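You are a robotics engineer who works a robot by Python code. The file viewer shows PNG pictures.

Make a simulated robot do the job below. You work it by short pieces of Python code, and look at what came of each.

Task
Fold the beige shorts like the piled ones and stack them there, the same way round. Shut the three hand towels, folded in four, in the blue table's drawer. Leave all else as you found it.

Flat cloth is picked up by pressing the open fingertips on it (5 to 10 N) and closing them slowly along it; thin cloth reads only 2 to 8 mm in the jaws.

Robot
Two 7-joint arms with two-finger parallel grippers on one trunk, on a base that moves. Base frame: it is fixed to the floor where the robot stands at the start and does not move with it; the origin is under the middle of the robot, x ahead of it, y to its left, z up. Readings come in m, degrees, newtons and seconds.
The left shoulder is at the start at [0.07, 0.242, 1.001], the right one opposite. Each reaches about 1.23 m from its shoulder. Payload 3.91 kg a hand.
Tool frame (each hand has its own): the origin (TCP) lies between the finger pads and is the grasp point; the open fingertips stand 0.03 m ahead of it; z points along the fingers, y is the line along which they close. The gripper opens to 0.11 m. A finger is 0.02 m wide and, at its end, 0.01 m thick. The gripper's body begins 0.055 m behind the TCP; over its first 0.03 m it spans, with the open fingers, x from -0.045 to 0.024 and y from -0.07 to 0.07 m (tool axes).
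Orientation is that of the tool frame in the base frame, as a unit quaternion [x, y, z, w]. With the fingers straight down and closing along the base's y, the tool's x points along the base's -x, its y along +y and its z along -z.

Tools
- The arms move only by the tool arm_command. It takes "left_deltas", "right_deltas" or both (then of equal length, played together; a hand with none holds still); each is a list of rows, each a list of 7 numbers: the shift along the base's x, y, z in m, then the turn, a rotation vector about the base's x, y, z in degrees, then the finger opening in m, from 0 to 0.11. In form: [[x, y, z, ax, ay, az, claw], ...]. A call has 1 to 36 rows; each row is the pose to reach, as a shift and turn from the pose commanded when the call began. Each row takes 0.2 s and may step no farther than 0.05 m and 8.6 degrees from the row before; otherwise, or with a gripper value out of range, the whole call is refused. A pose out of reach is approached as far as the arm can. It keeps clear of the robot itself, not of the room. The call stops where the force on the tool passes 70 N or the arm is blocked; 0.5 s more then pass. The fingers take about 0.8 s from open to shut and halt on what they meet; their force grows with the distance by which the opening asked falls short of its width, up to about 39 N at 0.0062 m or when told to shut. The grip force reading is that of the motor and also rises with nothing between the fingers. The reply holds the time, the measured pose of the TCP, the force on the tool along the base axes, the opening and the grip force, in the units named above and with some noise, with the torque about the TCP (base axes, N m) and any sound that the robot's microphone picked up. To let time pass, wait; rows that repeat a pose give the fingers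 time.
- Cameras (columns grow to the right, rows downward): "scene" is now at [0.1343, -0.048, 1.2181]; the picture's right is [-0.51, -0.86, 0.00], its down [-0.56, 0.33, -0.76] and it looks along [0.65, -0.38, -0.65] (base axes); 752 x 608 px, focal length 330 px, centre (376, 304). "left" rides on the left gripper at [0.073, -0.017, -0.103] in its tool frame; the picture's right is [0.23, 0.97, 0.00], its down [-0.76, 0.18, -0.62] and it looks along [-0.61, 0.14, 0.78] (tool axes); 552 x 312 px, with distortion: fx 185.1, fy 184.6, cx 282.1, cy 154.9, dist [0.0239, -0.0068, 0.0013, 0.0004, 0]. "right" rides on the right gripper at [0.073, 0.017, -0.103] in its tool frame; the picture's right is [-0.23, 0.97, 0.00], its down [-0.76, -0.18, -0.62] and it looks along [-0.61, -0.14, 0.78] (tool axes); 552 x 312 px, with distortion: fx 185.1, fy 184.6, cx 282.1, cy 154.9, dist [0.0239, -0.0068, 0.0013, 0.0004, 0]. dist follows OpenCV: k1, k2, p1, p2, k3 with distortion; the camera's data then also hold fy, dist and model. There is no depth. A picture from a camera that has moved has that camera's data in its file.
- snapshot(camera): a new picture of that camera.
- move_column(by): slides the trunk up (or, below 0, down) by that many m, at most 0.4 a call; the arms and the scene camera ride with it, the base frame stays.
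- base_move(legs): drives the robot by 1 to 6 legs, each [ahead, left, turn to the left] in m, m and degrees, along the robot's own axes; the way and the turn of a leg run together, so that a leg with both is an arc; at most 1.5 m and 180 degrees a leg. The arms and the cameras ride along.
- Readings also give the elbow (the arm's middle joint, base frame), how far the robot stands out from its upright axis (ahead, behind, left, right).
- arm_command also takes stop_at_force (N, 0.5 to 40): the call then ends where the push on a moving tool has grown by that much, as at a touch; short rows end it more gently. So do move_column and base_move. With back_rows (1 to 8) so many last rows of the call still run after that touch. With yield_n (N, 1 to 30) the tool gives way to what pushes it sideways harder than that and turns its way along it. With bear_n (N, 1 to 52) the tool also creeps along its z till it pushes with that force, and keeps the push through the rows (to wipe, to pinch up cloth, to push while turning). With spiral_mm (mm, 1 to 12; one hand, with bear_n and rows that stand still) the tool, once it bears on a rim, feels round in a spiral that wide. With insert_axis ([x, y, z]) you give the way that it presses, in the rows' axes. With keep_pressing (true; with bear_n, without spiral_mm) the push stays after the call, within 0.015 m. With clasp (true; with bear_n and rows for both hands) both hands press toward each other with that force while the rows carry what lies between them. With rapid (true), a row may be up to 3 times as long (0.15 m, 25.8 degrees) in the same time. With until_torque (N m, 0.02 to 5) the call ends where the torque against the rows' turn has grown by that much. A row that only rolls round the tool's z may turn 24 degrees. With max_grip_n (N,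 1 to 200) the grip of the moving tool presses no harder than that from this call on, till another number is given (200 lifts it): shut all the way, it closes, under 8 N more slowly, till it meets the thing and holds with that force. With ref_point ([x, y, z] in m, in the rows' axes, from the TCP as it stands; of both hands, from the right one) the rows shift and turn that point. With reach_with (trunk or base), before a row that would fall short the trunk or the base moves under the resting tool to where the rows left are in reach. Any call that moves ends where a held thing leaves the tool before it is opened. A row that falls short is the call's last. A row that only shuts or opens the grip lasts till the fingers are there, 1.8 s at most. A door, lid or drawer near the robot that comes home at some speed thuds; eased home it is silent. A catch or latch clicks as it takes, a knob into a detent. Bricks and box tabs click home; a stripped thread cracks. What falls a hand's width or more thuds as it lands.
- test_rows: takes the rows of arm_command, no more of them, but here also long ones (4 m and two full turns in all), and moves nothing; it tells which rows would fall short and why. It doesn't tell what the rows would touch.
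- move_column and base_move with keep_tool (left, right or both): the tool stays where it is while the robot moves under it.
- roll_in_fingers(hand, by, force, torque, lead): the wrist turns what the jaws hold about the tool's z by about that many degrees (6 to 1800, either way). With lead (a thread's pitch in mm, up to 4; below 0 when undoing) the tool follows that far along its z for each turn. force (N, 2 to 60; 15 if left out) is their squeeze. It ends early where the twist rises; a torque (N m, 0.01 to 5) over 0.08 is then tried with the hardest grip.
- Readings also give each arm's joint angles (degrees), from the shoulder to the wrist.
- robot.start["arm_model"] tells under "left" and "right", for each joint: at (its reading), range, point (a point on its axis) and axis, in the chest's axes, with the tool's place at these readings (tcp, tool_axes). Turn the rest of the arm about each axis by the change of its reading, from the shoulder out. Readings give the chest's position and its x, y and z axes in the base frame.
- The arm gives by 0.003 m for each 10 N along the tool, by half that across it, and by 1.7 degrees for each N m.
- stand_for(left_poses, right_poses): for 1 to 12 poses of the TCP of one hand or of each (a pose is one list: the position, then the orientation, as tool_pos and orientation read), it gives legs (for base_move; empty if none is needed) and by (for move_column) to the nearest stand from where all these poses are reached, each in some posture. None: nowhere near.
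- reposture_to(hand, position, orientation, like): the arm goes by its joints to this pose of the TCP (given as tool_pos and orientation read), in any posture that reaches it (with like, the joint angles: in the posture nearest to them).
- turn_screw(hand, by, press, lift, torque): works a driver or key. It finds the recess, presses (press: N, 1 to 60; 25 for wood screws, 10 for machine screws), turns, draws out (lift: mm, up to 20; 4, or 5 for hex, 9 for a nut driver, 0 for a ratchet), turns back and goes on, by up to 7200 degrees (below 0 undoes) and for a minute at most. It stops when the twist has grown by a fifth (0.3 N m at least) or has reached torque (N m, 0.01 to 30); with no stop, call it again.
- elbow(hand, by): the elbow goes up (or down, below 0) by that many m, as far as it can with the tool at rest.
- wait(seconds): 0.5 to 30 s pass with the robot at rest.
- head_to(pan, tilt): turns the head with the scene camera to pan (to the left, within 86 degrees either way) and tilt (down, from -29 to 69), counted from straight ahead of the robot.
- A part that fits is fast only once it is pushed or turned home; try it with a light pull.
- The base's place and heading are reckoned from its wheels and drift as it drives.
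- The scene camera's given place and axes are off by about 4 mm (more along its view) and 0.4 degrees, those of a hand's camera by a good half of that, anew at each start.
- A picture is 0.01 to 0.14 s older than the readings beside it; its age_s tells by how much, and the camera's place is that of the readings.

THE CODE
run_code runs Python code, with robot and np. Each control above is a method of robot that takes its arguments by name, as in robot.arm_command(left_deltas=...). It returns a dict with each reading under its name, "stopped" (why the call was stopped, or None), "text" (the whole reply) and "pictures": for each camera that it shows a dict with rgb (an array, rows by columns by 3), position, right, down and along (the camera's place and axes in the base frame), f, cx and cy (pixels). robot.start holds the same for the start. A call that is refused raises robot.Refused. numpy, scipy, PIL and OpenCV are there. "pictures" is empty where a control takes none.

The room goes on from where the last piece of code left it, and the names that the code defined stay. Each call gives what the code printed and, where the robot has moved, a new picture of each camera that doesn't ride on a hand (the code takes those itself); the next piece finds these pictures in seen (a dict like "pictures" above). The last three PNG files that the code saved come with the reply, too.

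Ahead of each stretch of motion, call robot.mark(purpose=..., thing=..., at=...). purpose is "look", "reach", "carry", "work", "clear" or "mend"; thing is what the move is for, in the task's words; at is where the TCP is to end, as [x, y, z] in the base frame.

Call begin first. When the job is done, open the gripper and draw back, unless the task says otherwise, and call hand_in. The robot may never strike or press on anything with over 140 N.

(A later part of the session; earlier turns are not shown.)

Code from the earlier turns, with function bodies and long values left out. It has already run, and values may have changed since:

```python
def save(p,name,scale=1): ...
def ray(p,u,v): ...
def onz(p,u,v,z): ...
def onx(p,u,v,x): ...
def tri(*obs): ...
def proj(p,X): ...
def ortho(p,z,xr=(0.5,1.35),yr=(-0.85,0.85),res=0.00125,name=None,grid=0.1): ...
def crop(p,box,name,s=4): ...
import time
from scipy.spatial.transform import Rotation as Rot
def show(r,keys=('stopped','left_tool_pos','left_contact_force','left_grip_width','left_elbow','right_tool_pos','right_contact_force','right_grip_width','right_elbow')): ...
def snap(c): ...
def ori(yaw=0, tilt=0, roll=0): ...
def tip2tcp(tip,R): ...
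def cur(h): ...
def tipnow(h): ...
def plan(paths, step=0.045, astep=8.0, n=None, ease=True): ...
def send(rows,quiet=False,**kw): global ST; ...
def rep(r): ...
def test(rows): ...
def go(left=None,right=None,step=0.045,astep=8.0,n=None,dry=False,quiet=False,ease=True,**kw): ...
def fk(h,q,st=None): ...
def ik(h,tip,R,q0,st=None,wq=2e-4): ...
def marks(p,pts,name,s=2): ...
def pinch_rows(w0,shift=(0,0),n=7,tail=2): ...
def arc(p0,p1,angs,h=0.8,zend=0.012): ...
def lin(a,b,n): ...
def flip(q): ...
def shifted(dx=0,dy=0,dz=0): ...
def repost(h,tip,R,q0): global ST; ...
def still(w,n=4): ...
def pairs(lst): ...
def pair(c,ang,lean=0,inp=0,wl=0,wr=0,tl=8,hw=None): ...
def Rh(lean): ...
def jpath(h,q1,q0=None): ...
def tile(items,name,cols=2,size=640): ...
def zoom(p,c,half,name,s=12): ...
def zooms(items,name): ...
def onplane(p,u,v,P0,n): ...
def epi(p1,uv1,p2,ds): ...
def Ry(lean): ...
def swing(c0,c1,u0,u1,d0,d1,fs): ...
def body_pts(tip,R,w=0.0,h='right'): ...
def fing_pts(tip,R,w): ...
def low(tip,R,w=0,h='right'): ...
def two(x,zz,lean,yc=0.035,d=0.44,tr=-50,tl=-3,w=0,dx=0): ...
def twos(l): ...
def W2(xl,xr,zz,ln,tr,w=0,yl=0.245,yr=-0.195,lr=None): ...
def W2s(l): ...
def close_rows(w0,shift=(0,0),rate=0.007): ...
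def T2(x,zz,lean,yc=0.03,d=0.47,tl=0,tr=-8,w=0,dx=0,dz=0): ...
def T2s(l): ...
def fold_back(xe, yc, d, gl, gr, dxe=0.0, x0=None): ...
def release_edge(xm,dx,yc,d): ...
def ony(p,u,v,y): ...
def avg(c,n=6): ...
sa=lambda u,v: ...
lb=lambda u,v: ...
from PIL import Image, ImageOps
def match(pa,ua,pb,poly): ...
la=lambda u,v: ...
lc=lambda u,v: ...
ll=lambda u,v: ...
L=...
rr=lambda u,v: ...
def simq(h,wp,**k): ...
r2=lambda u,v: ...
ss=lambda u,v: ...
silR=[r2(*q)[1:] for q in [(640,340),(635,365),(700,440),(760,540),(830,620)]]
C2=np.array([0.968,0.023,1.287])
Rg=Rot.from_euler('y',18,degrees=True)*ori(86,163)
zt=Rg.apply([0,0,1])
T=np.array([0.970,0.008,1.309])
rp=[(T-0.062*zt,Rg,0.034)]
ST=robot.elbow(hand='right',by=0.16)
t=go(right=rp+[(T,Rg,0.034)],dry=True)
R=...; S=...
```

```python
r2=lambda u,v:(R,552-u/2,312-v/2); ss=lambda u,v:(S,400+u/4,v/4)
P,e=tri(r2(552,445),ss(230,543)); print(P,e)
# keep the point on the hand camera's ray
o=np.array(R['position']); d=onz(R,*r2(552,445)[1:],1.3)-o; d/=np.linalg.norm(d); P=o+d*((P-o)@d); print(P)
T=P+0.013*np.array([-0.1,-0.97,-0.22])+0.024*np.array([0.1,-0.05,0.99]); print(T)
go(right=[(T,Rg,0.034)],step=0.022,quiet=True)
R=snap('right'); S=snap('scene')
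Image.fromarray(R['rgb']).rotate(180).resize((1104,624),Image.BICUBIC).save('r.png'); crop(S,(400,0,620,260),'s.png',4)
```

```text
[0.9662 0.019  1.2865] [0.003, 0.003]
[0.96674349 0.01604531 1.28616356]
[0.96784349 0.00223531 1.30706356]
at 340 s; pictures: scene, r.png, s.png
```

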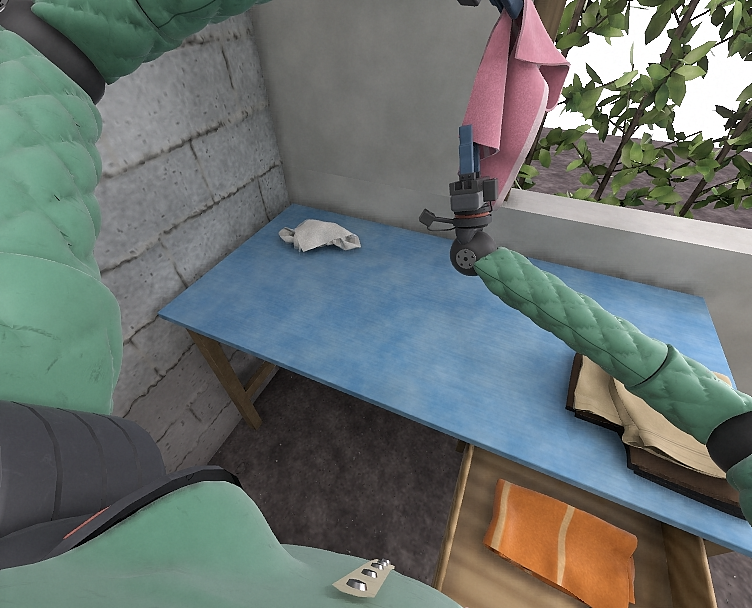

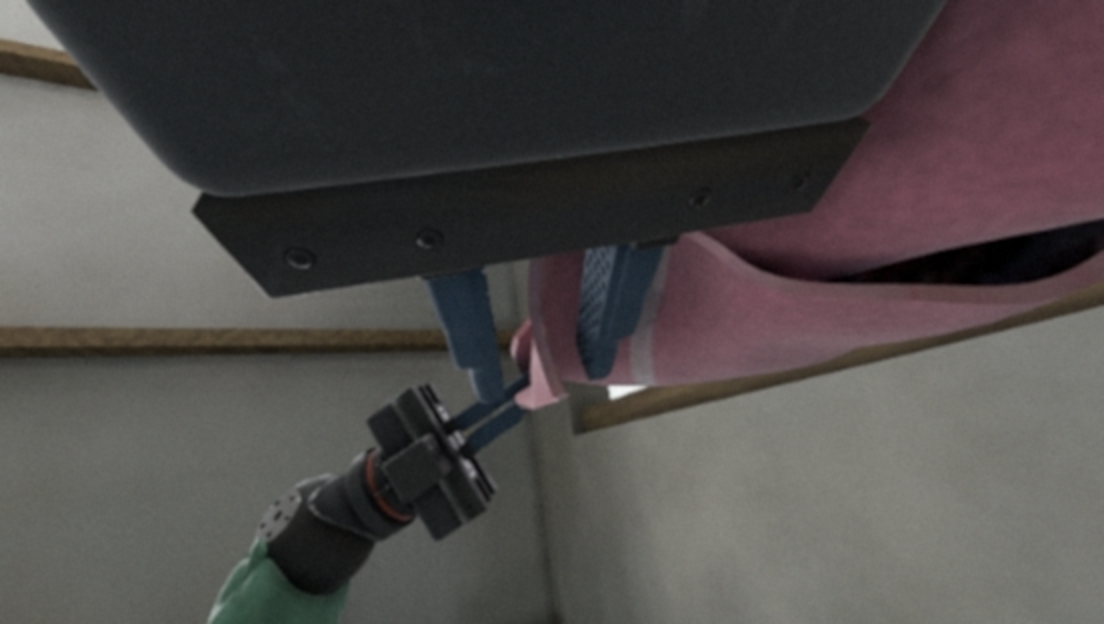

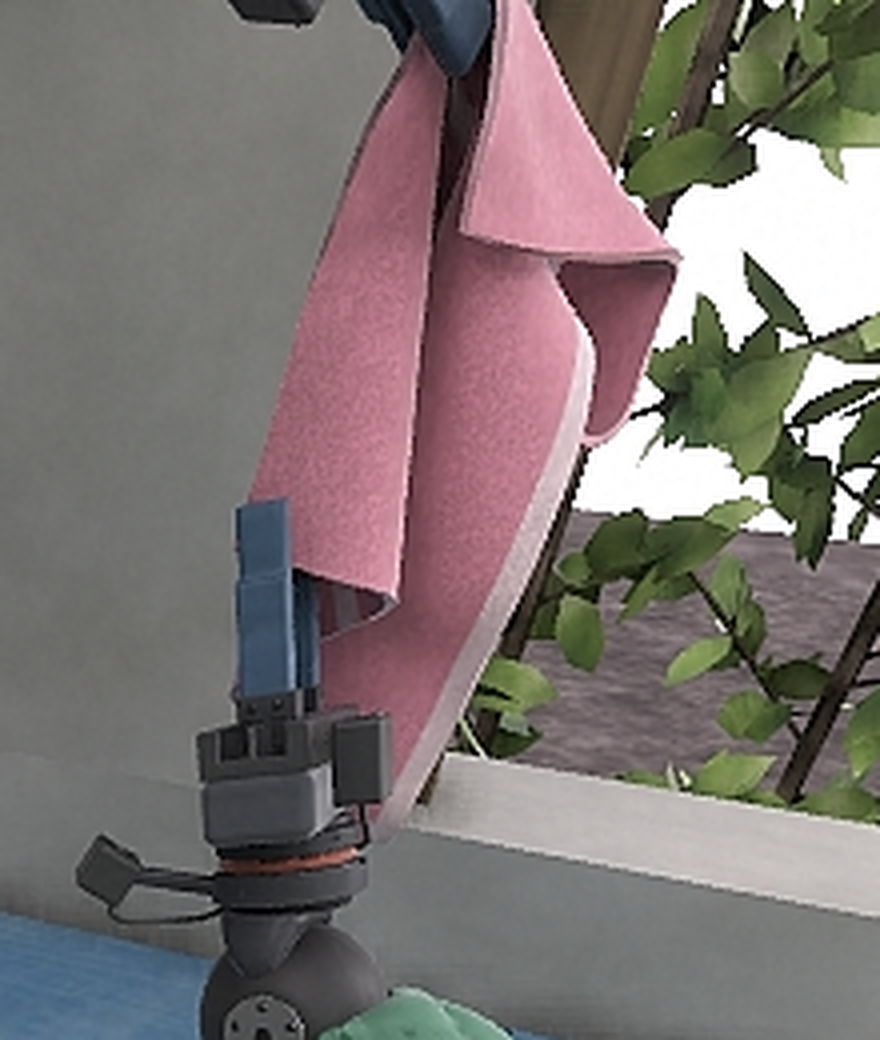

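```python
send({'right':still(0,1)})
Rl=ori(-208,-58)
rp=[([0.965,-0.02,1.345],ori(66,115),0),([0.98,-0.05,1.42],ori(60,55),0)]
lp=[([1.03,0.02,1.44],Rl,0),([1.035,0.07,1.39],Rl,0)]
simq('right',rp)
t=go(lp,rp,dry=True); print(t['text'][:300])
if 'every row' in t['text'] and 0.001<ST['right_grip_width']<0.0055:
    robot.mark(purpose='work',thing='hand towels',at=[0.968,-0.071,1.437])
    go(lp,rp,astep=7.5); print(ST['right_joint angles'])
    R=snap('right'); S=snap('scene'); save(R,'r.png',2); crop(S,(360,0,660,300),'s.png',3)
```

```text
t341.2 stop=None
  l tip [1.0296, -0.0202, 1.4494] F [-0.3, 2.7, -1.4] w 0.0038 g 39 el [0.629, 0.487, 1.422]
  r tip [0.9676, 0.0035, 1.3069] F [1.7, -2.5, 1.2] w 0.0030 g 39 el [0.738, -0.531, 1.017]
   ["right joints allow a turn about the tool's z of: [160.0, -230.0]"]
[ 60.  21. -71. 104.  79.  52.   4.] 0.0 [ 0.74 -0.55  1.03]
[ 61.  24. -72. 106.  81.  47.   1.] 0.001 [ 0.74 -0.57  1.05]
[ 63.  26. -72. 108.  83.  42.  -3.] 0.001 [ 0.74 -0.59  1.06]
[ 65.  29. -72. 110.  87.  36.  -7.] 0.001 [ 0.74 -0.62  1.09]
[ 68.  32. -73. 112.  92.  29. -14.] 0.002 [ 0.74 -0.64  1.11]
[ 72.  34. -75. 113. 100.  24. -22.] 0.003 [ 0.74 -0.66  1.15]
[ 80.  37. -81. 115. 112.  21. -31.] 0.005 [ 0.74 -0.68  1.21]
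[ 91.  39. -90. 117. 127.  20. -37.] 0.005 [ 0.73 -0.7   1.29]
[ 104.   40. -100.  117.  139.   18.  -40.] 0.004 [ 0.72 -0.7   1.38]
[ 116.   38. -110.  117.  148.   15.  -40.] 0.003 [ 0.7  -0.69  1.47]
[ 126.   36. -118.  116.  155.   10.  -38.] 0.002 [ 0.67 -0.67  1.54]
[ 134.   33. -124.  114.  159.    4.  -35.] 0.001 [ 0.64 -0.65  1.6 ]
[ 141.   29. -129.  112.  161.   -2.  -32.] 0.001 [ 0.62 -0.62  1.64]
[ 145.   26. -132.  109.  162.   -9.  -29.] 0.001 [ 0.6  -0.59  1.68]
[ 148.   23. -134.  107.  163.  -15.  -27.] 0.001 [ 0.58 -0.57  1.7 ]
15 rows
TEST every row is in reach
every row is in reach
t345.2 stop=None
  l tip [1.0347, 0.0699, 1.3902] F [-0.7, 1.5, -0.2] w 0.0038 g 39 el [0.574, 0.542, 1.374]
  r tip [0.9809, -0.0496, 1.4202] F [1.2, 1.4, -0.8] w 0.0029 g 39 el [0.576, -0.583, 1.696]
   ["left joints allow a turn about the tool's z of: [30.0, -320.0]", "right joints allow a turn about the tool's z of: [200.0, -190.0]"]
[147.9, 23.7, -133.1, 107.2, 158.6, -15.9, -23.3]
at 345 s; pictures: scene, r.png, s.png
```

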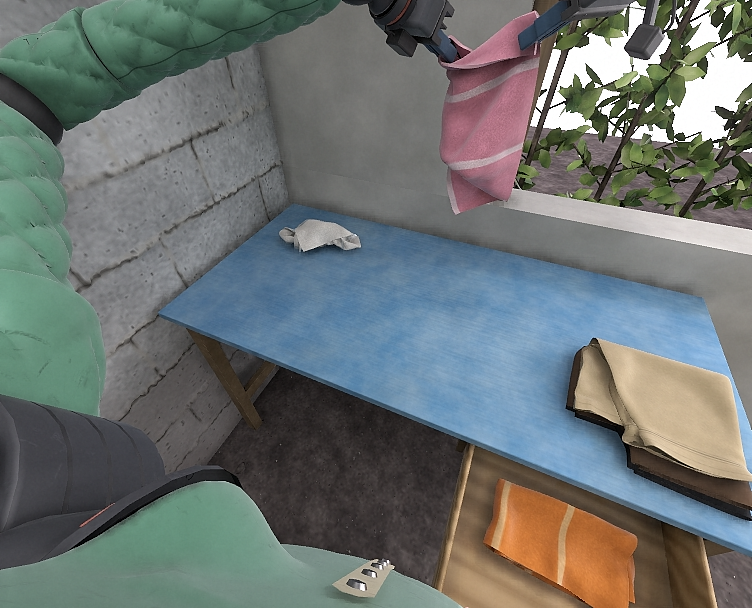

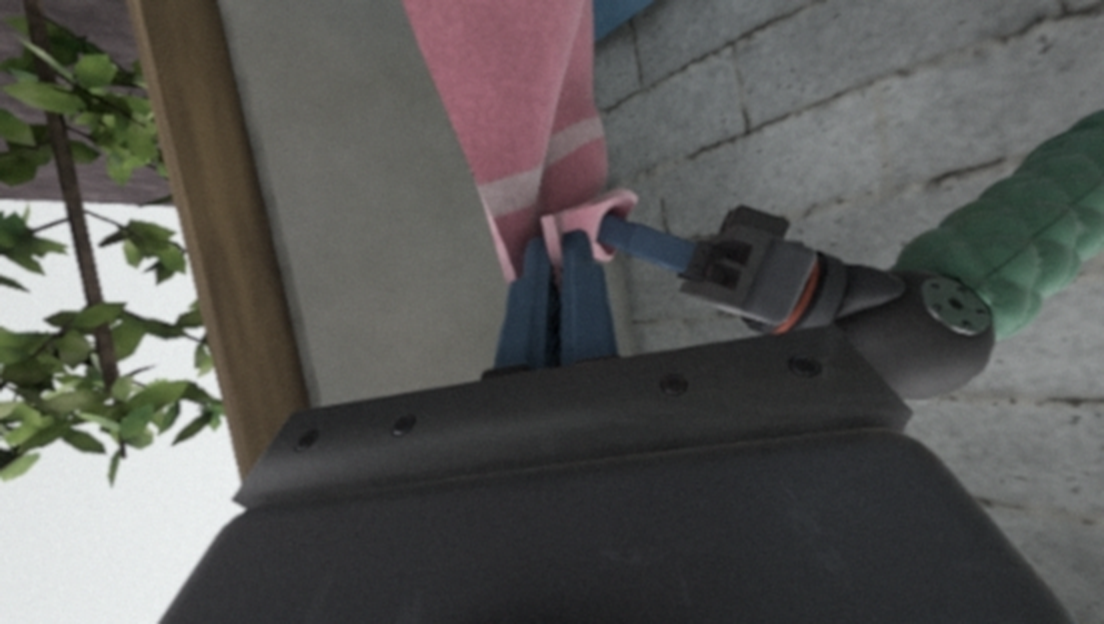

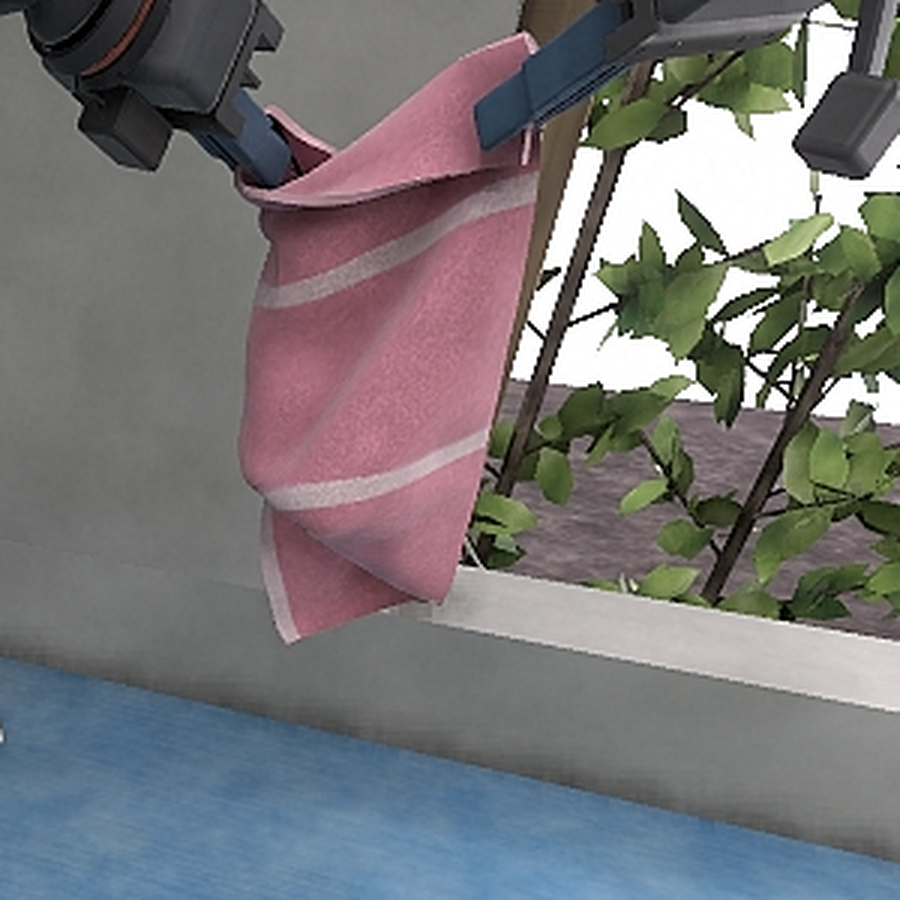

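```python
rp=[([0.985,-0.05,1.44],ori(62,42),0),([1.0,-0.05,1.455],ori(70,15),0),([1.0,-0.05,1.455],ori(80,0),0)]
lp=[([0.985,0.125,1.41],ori(-195,-48),0.04),([0.98,0.22,1.26],ori(-125,-5),0.04),([0.97,0.22,1.06],ori(-75,70),0.04)]
simq('right',rp); print(); simq('left',lp)
t=go(lp,rp,dry=True); print(t['text'][:300])
```

```text
[ 148.   22. -133.  103.  159.  -25.  -23.] 0.001 [ 0.58 -0.56  1.7 ]
[ 149.   19. -134.   99.  159.  -34.  -23.] 0.001 [ 0.58 -0.53  1.71]
[ 148.   16. -134.   94.  160.  -44.  -24.] 0.001 [ 0.58 -0.51  1.72]
[ 148.   13. -134.   88.  160.  -54.  -26.] 0.001 [ 0.59 -0.48  1.72]
[ 147.    9. -134.   83.  159.  -64.  -28.] 0.001 [ 0.6  -0.44  1.72]
[ 146.    7. -135.   79.  158.  -71.  -31.] 0.001 [ 0.61 -0.42  1.72]
[ 146.    4. -135.   76.  156.  -77.  -35.] 0.001 [ 0.62 -0.39  1.71]
[ 145.    2. -135.   73.  155.  -82.  -38.] 0.001 [ 0.62 -0.37  1.71]

[ 109.   60.  -84.  116.   77.  -61. -141.] 0.001 [0.57 0.55 1.38]
[ 111.   61.  -84.  117.   78.  -67. -138.] 0.001 [0.56 0.56 1.39]
[ 113.   61.  -85.  116.   79.  -73. -134.] 0.001 [0.56 0.56 1.4 ]
[ 114.   60.  -85.  115.   80.  -77. -130.] 0.0 [0.56 0.55 1.4 ]
[ 114.   60.  -86.  114.   81.  -81. -125.] 0.0 [0.56 0.55 1.4 ]
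[ 114.   59.  -87.  113.   82.  -84. -120.] 0.0 [0.56 0.55 1.4 ]
[ 114.   59.  -88.  112.   84.  -88. -115.] 0.0 [0.57 0.55 1.4 ]
[ 114.   59.  -89.  110.   85.  -91. -109.] 0.0 [0.57 0.55 1.4 ]
[ 113.   58.  -90.  109.   87.  -93. -104.] 0.0 [0.58 0.54 1.4 ]
[112.  58. -91. 107.  89. -96. -98.] 0.0 [0.58 0.54 1.4 ]
[111.  57. -92. 105.  92. -98. -92.] 0.0 [0.59 0.54 1.39]
[ 110.   57.  -93.  103.   94. -100.  -86.] 0.0 [0.59 0.53 1.39]
[ 109.   56.  -93.  101.   97. -101.  -80.] 0.0 [0.6  0.53 1.38]
[107.  58. -92. 100. 102. -97. -77.] 0.0 [0.59 0.54 1.37]
[104.  60. -91. 100. 106. -93. -75.] 0.0 [0.58 0.55 1.35]
[102.  62. -90. 100. 110. -88. -73.] 0.0 [0.57 0.56 1.33]
[ 99.  64. -90. 100. 114. -83. -72.] 0.0 [0.55 0.57 1.32]
[ 96.  66. -89. 100. 118. -78. -71.] 0.0 [0.54 0.58 1.31]
[ 93.  67. -88. 100. 122. -73. -71.] 0.0 [0.53 0.59 1.29]
[ 90.  69. -88. 100. 127. -68. -72.] 0.001 [0.51 0.59 1.28]
[ 87.  71. -88. 100. 132. -63. -73.] 0.001 [0.5  0.6  1.27]
[ 84.  72. -87. 100. 137. -58. -75.] 0.001 [0.49 0.6  1.26]
[ 80.  73. -87. 101. 142. -54. -78.] 0.001 [0.48 0.61 1.24]
[ 77.  73. -86. 101. 148. -50. -81.] 0.001 [0.47 0.61 1.23]
[ 73.  74. -85. 101. 155. -47. -85.] 0.001 [0.46 0.61 1.23]
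25 rows
TEST every row is in reach
every row is in reach
at 347 s; pictures: scene
```

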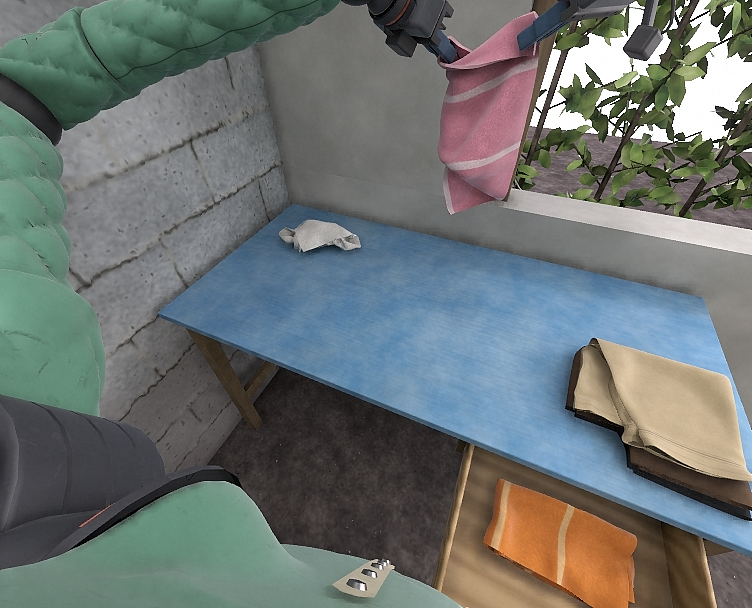

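```python
lp[-1]=([0.96,0.21,1.06],ori(-68,64),0.04)
robot.mark(purpose='clear',thing='hand towels',at=[0.95,0.235,1.073])
send({'left':still(0.035,1)},quiet=True)
go(lp,rp,astep=8); print(ST['right_joint angles'],ST['left_joint angles'])
robot.mark(purpose='work',thing='hand towels',at=[1.0,-0.05,1.485])
ST=robot.elbow(hand='right',by=-0.17); rep(ST); print(ST['right_joint angles'])
time.sleep(1.0)
S=avg('scene',3); L=avg('left',3); R=avg('right',3); save(R,'r.png',2); crop(S,(380,0,640,330),'s.png',3.5)
Image.fromarray(L['rgb']).rotate(180).resize((1104,624),Image.BICUBIC).save('l.png')
```

```text
t354.2 stop=None
  l tip [0.9598, 0.2098, 1.0597] F [-0.3, 2.1, -1.6] w 0.0408 g 0 el [0.436, 0.613, 1.246]
  r tip [0.9995, -0.0499, 1.4551] F [0.0, -0.3, -0.2] w 0.0029 g 39 el [0.674, -0.448, 1.654]
   ["left joints allow a turn about the tool's z of: [110.0, -260.0]", "right joints allow a turn about the tool's z of: [210.0, -160.0]"]
[135.6, 9.7, -115.5, 74.4, 136.5, -89.9, -25.5] [76.4, 76.9, -87.0, 108.1, 142.4, -38.7, -70.7]
t355.9 stop=None
  l tip [0.9606, 0.2094, 1.0594] F [-0.3, 2.4, -1.8] w 0.0408 g 0 el [0.436, 0.613, 1.246]
  r tip [1.0005, -0.0509, 1.4543] F [0.4, -0.1, -0.3] w 0.0029 g 39 el [0.781, -0.47, 1.485]
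[111.5, 12.3, -76.6, 74.6, 106.3, -111.9, -11.8]
Traceback (most recent call last):
  File "code125", line 8, in <module>
    S=avg('scene',3); L=avg('left',3); R=avg('right',3); save(R,'r.png',2); crop(S,(380,0,640,330),'s.png',3.5)
                                                                            ~~~~^^^^^^^^^^^^^^^^^^^^^^^^^^^^^^^
  File "code3", line 53, in crop
    Image.fromarray(p['rgb']).crop(box).resize(((box[2]-box[0])*s,(box[3]-box[1])*s),Image.LANCZOS).save(name)
    ~~~~~~~~~~~~~~~~~~~~~~~~~~~~~~~~~~~~~~~~~~^^^^^^^^^^^^^^^^^^^^^^^^^^^^^^^^^^^^^^^^^^^^^^^^^^^^^
TypeError: 'float' object cannot be interpreted as an integer
at 357 s; pictures: scene, r.png
```

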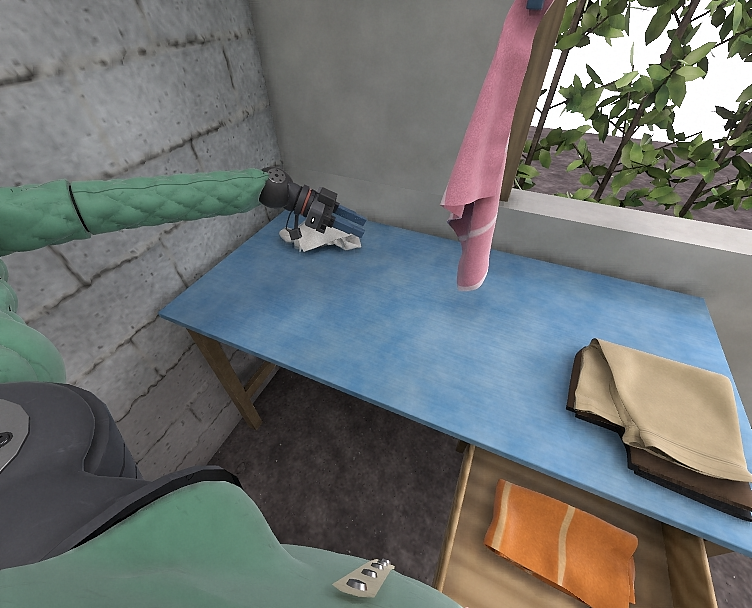

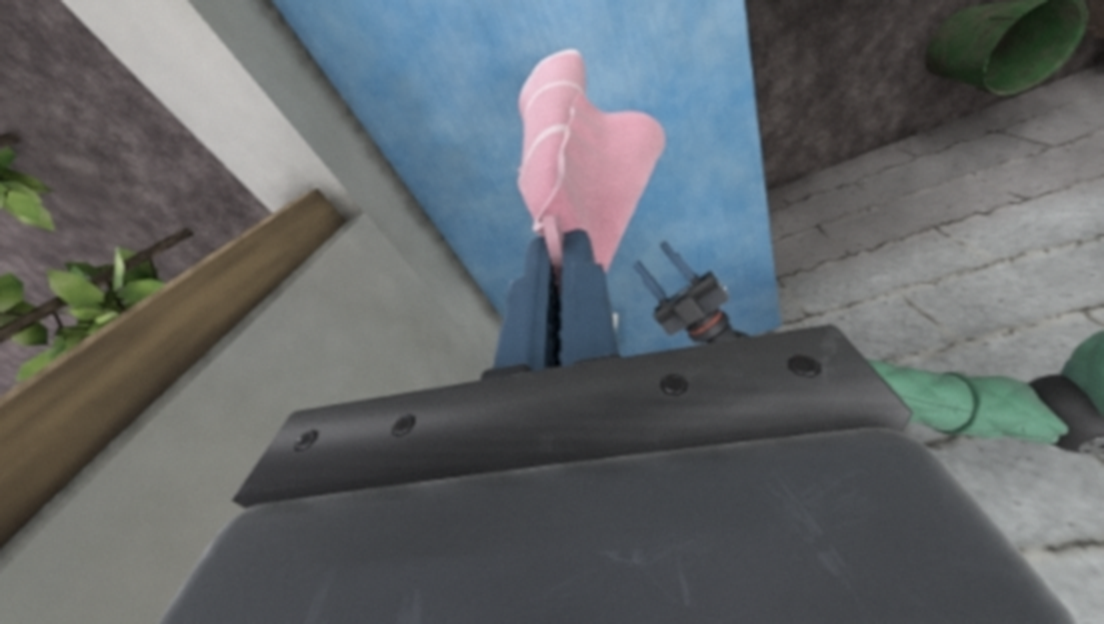

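```python
S=avg('scene',4); L=avg('left',6); crop(S,(420,130,530,310),'s.png',6)
Image.fromarray(L['rgb']).rotate(180).resize((1104,624),Image.BICUBIC).save('l.png')
Image.fromarray(L['rgb'][0:170,170:330]).rotate(180).resize((160*6,170*6),Image.BICUBIC).save('l2.png')
```

```text
at 358 s; pictures: s.png, l.png, l2.png
```

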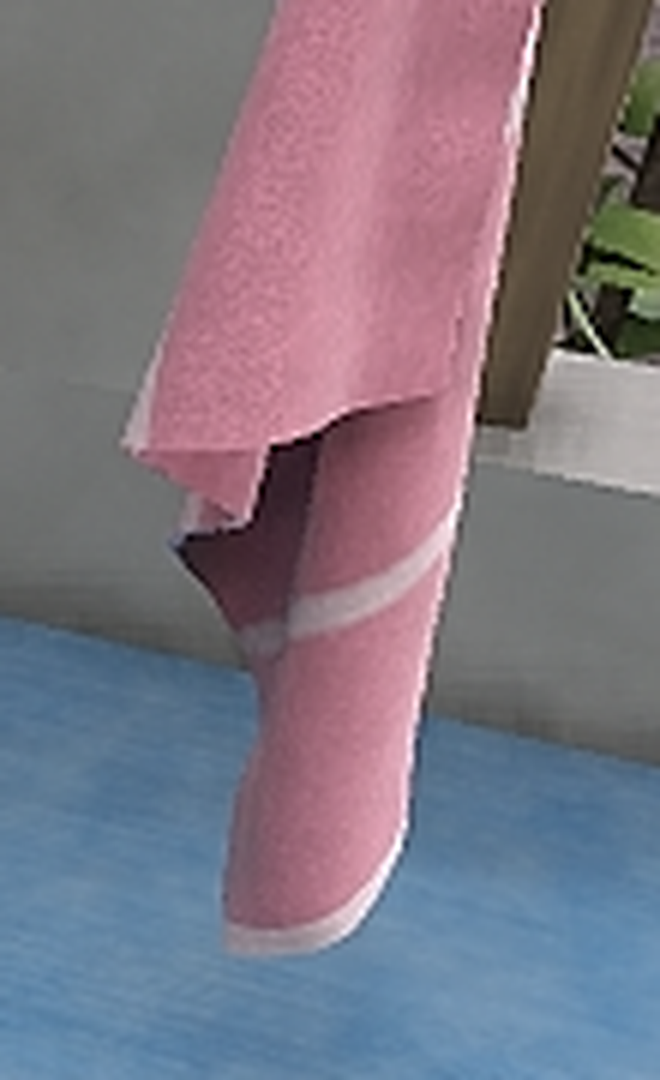

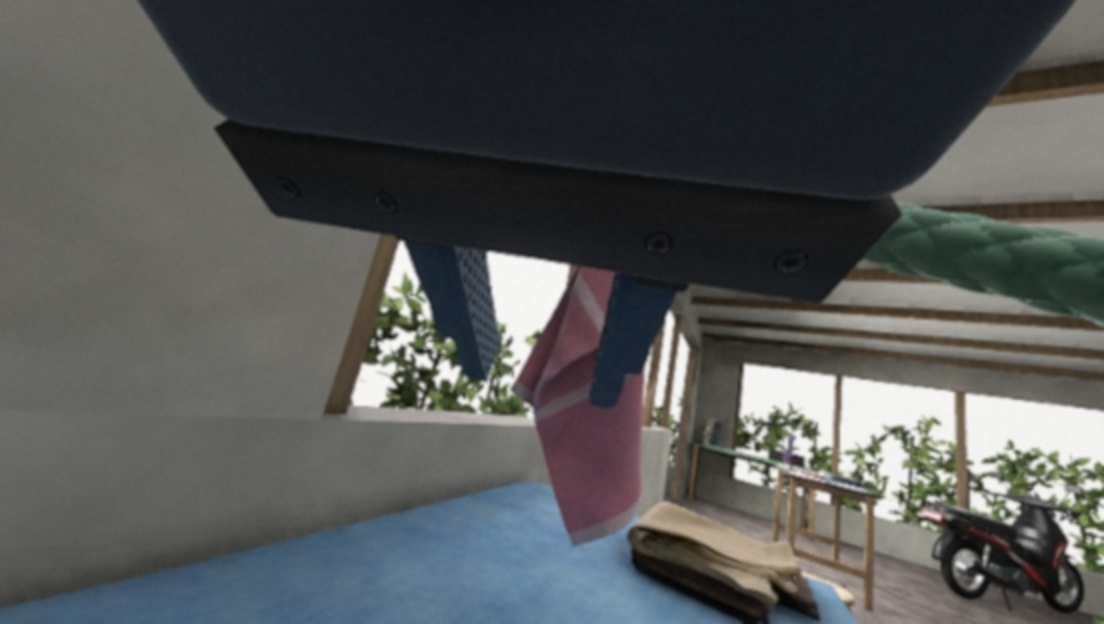

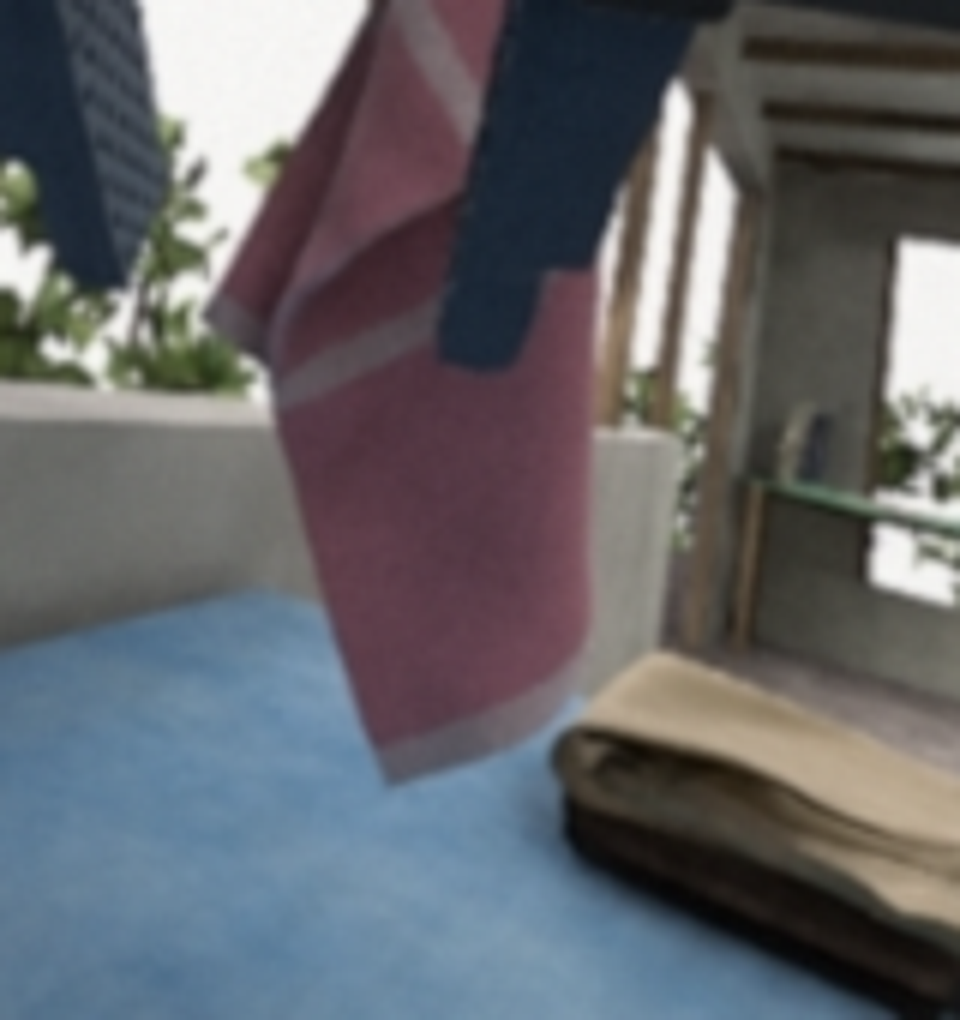

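```python
R=avg('right',6); crop(R,(230,10,350,150),'r.png',7)
l2=lambda u,v:(L,330-u/6,170-v/6); ss=lambda u,v:(S,420+u/6,130+v/6)
print('diag',tri(l2(392,785),ss(225,950)))
o=np.array(L['position']); P=onx(*l2(208,318),1.1); d=(P-o)/np.linalg.norm(P-o)
for s in np.arange(0.3,0.56,0.025):
    Q=o+d*s; print(Q.round(3),np.round(proj(R,Q),1),np.round(proj(S,Q),1),round(np.linalg.norm(Q-tipnow('right')),3))
```

```text
diag (array([ 1.0122, -0.0309,  0.9155]), [0.0051, 0.0051])
[1.045 0.089 1.05 ] [286.7 101.9] [423.9 223.9] 0.43
[1.059 0.068 1.05 ] [279.8  97.1] [433.8 223.4] 0.426
[1.072 0.046 1.049] [272.8  92.3] [443.7 222.8] 0.422
[1.085 0.025 1.049] [265.5  87.2] [453.5 222.3] 0.421
[1.098 0.004 1.049] [258.  82.] [463.3 221.8] 0.421
[ 1.111 -0.017  1.049] [250.2  76.6] [473.  221.3] 0.422
[ 1.124 -0.039  1.048] [242.1  71. ] [482.6 220.8] 0.425
[ 1.137 -0.06   1.048] [233.7  65.2] [492.3 220.3] 0.429
[ 1.151 -0.081  1.048] [225.   59.2] [501.8 219.8] 0.434
[ 1.164 -0.102  1.048] [216.   52.9] [511.3 219.3] 0.441
[ 1.177 -0.124  1.047] [206.6  46.4] [520.8 218.8] 0.449
at 358 s; pictures: r.png
```

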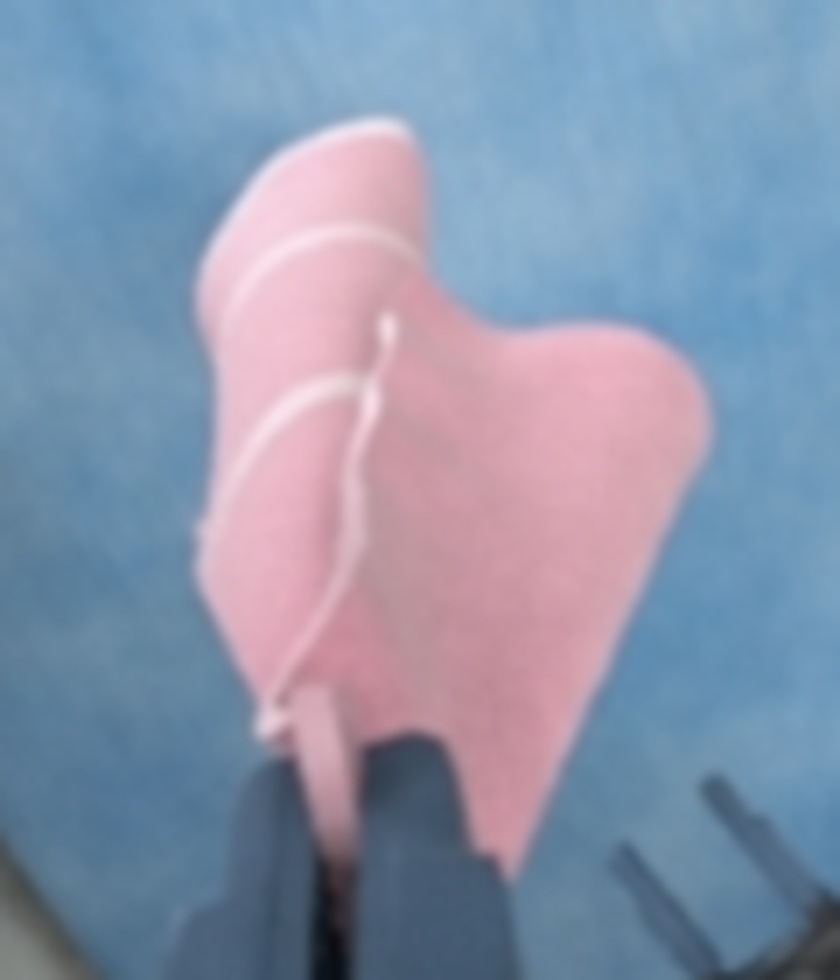

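```python
robot.mark(purpose='work',thing='hand towels',at=[1.0,-0.05,1.485])
go(right=[([1.0,-0.05,1.455],ori(125,0),0)],astep=6)
time.sleep(2.0)
S=avg('scene',3); L=avg('left',5); R=avg('right',3); crop(S,(400,130,530,310),'s.png',6)
Image.fromarray(L['rgb'][0:190,170:370]).rotate(180).resize((200*5,190*5),Image.BICUBIC).save('l2.png'); crop(R,(230,10,350,150),'r.png',7)
```

```text
t360.1 stop=None
  l tip [0.96, 0.2095, 1.0597] F [-0.2, 2.5, -1.8] w 0.0408 g 0 el [0.436, 0.613, 1.246]
  r tip [0.9989, -0.049, 1.4557] F [-0.2, -0.1, -0.3] w 0.0029 g 39 el [0.76, -0.478, 1.527]
   ["right joints allow a turn about the tool's z of: [260.0, -110.0]"]
at 362 s; pictures: scene, s.png, l2.png, r.png
```

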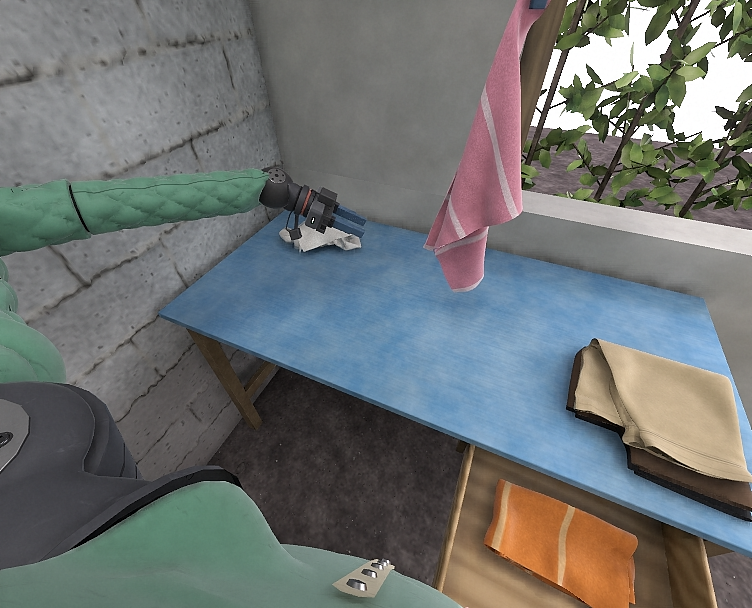

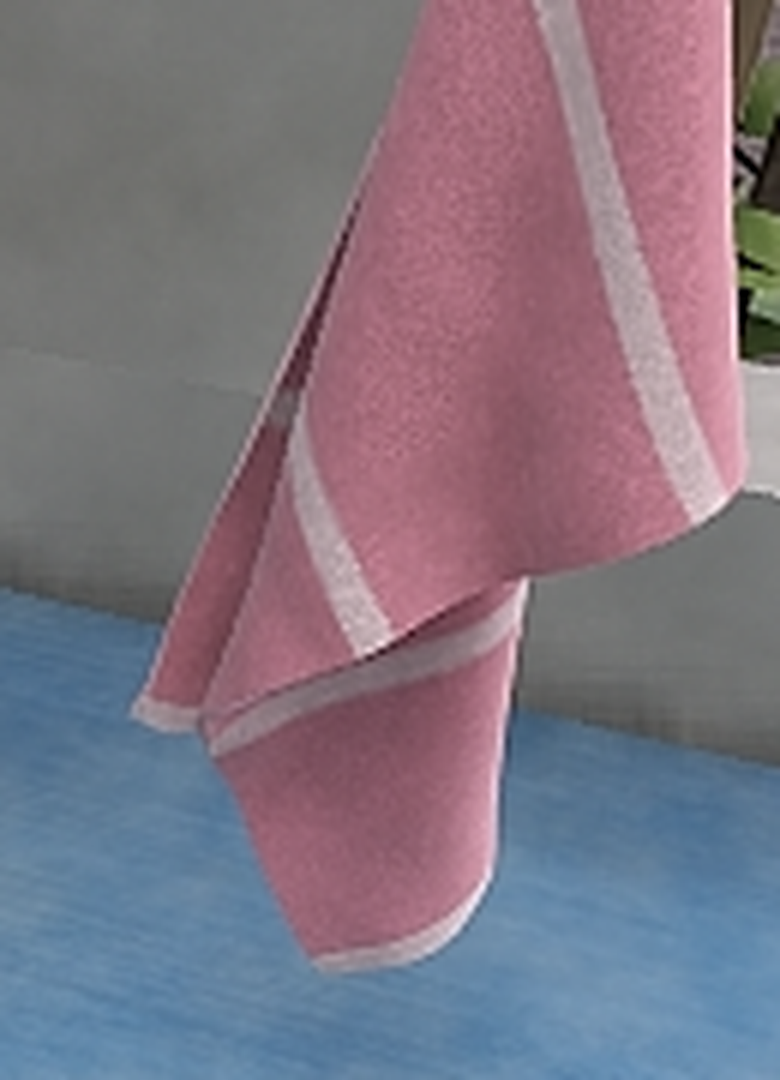

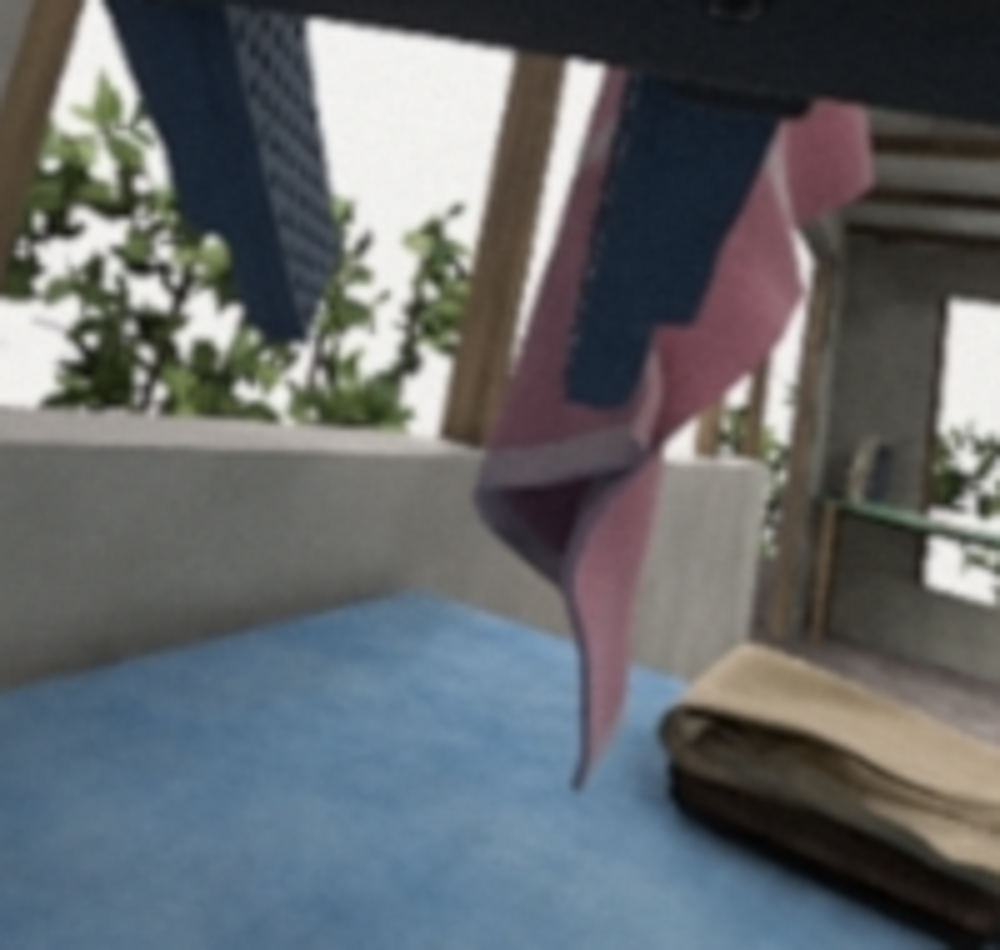

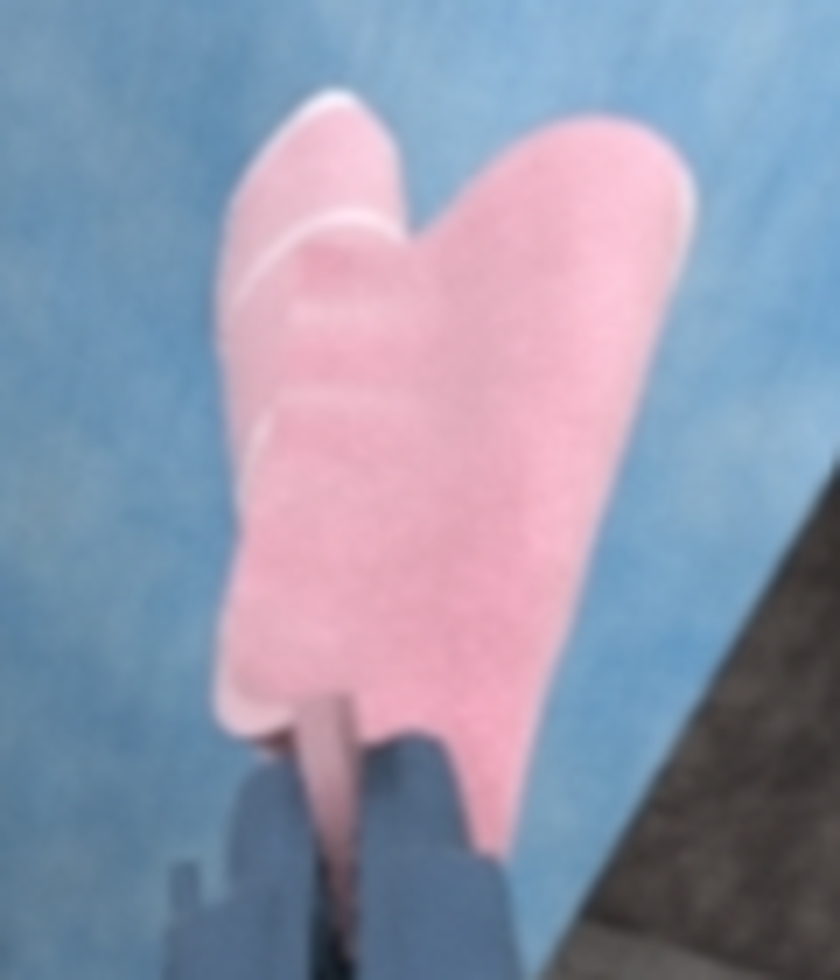

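```python
S=avg('scene',3); L=avg('left',6)
Image.fromarray(L['rgb'][50:150,210:300]).rotate(180).resize((90*10,100*10),Image.BICUBIC).save('l3.png')
l2=lambda u,v:(L,370-u/5,190-v/5); ss=lambda u,v:(S,400+u/6,130+v/6)
print(tri(l2(638,447),ss(132,712)),tri(l2(478,495),ss(132,712)))
print('diag',tri(l2(577,790),ss(315,962)))
print('front bend',tri(l2(650,460),ss(205,720)))
crop(S,(405,190,485,270),'s.png',12)
```

```text
(array([0.9638, 0.0633, 1.0407]), [0.0027, 0.0027]) (array([1.0045, 0.0747, 1.0142]), [0.0057, 0.0057])
diag (array([ 0.9912, -0.022 ,  0.9175]), [0.001, 0.001])
front bend (array([0.9687, 0.0358, 1.0388]), [0.0001, 0.0001])
at 365 s; pictures: l3.png, s.png
```

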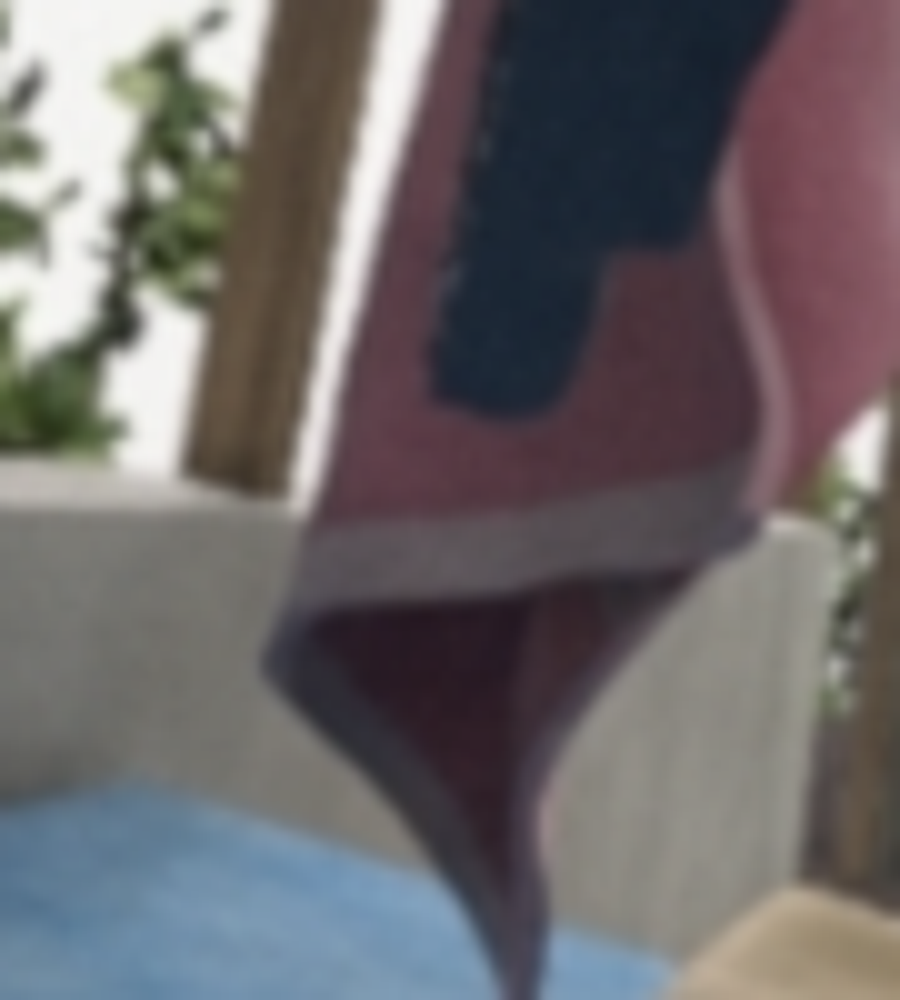

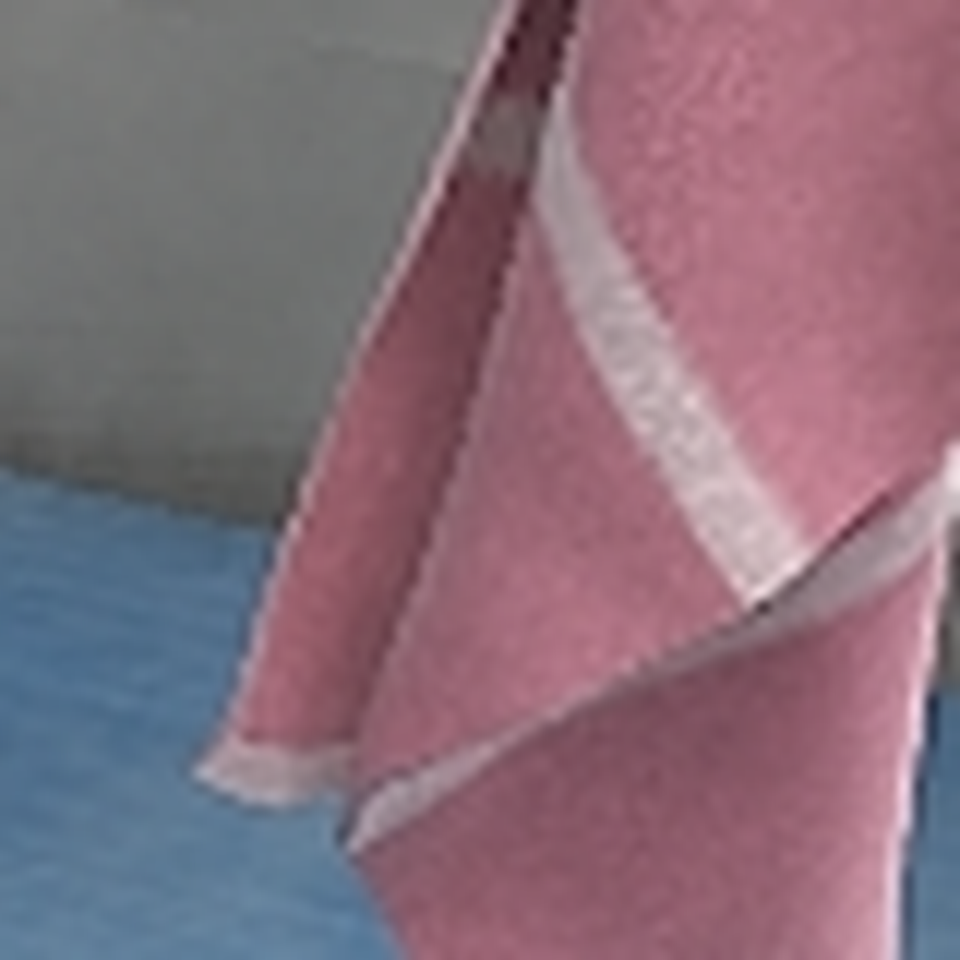

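```python
D=np.array([0.964,0.063,1.040]); La=L
Rg=ori(-48,72); zt=Rg.apply([0,0,1])
pre=D-0.04*zt+np.array([0,0,0.008])
lp=[(pre,Rg,0.032)]
simq('left',lp)
t=go(lp,dry=True); print(t['text'][:200])
if 'every row' in t['text']:
    robot.mark(purpose='reach',thing='hand towels',at=(D-0.006*zt).round(3).tolist())
    go(lp,step=0.035)
    S=avg('scene',2); L=avg('left',4); crop(S,(380,180,500,280),'s.png',8)
    Image.fromarray(L['rgb'][20:190,190:370]).rotate(180).resize((180*6,170*6),Image.BICUBIC).save('l2.png')
    q=np.array(proj(L,D)); print(q,(np.array([370,190])-q)*6)
```

```text
[ 77.  76. -90. 113. 138. -26. -63.] 0.002 [0.45 0.62 1.24]
[ 83.  75. -98. 119. 128. -13. -51.] 0.008 [0.46 0.62 1.25]
[ 104.   70. -125.  124.  140.    6.  -57.] 0.015 [0.5  0.6  1.31]
3 rows
TEST every row is in reach
every row is in reach
t369.1 stop=None
  l tip [0.9389, 0.0912, 1.0602] F [-0.1, 2.7, -1.2] w 0.0338 g 0 el [0.503, 0.582, 1.367]
  r tip [0.9989, -0.0492, 1.4556] F [0.2, -0.1, -0.3] w 0.0029 g 39 el [0.761, -0.477, 1.528]
   ["left joints allow a turn about the tool's z of: [150.0, -250.0]"]
[283.29883048  96.07436448] [520.20701715 563.55381313]
at 369 s; pictures: scene, s.png, l2.png
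```

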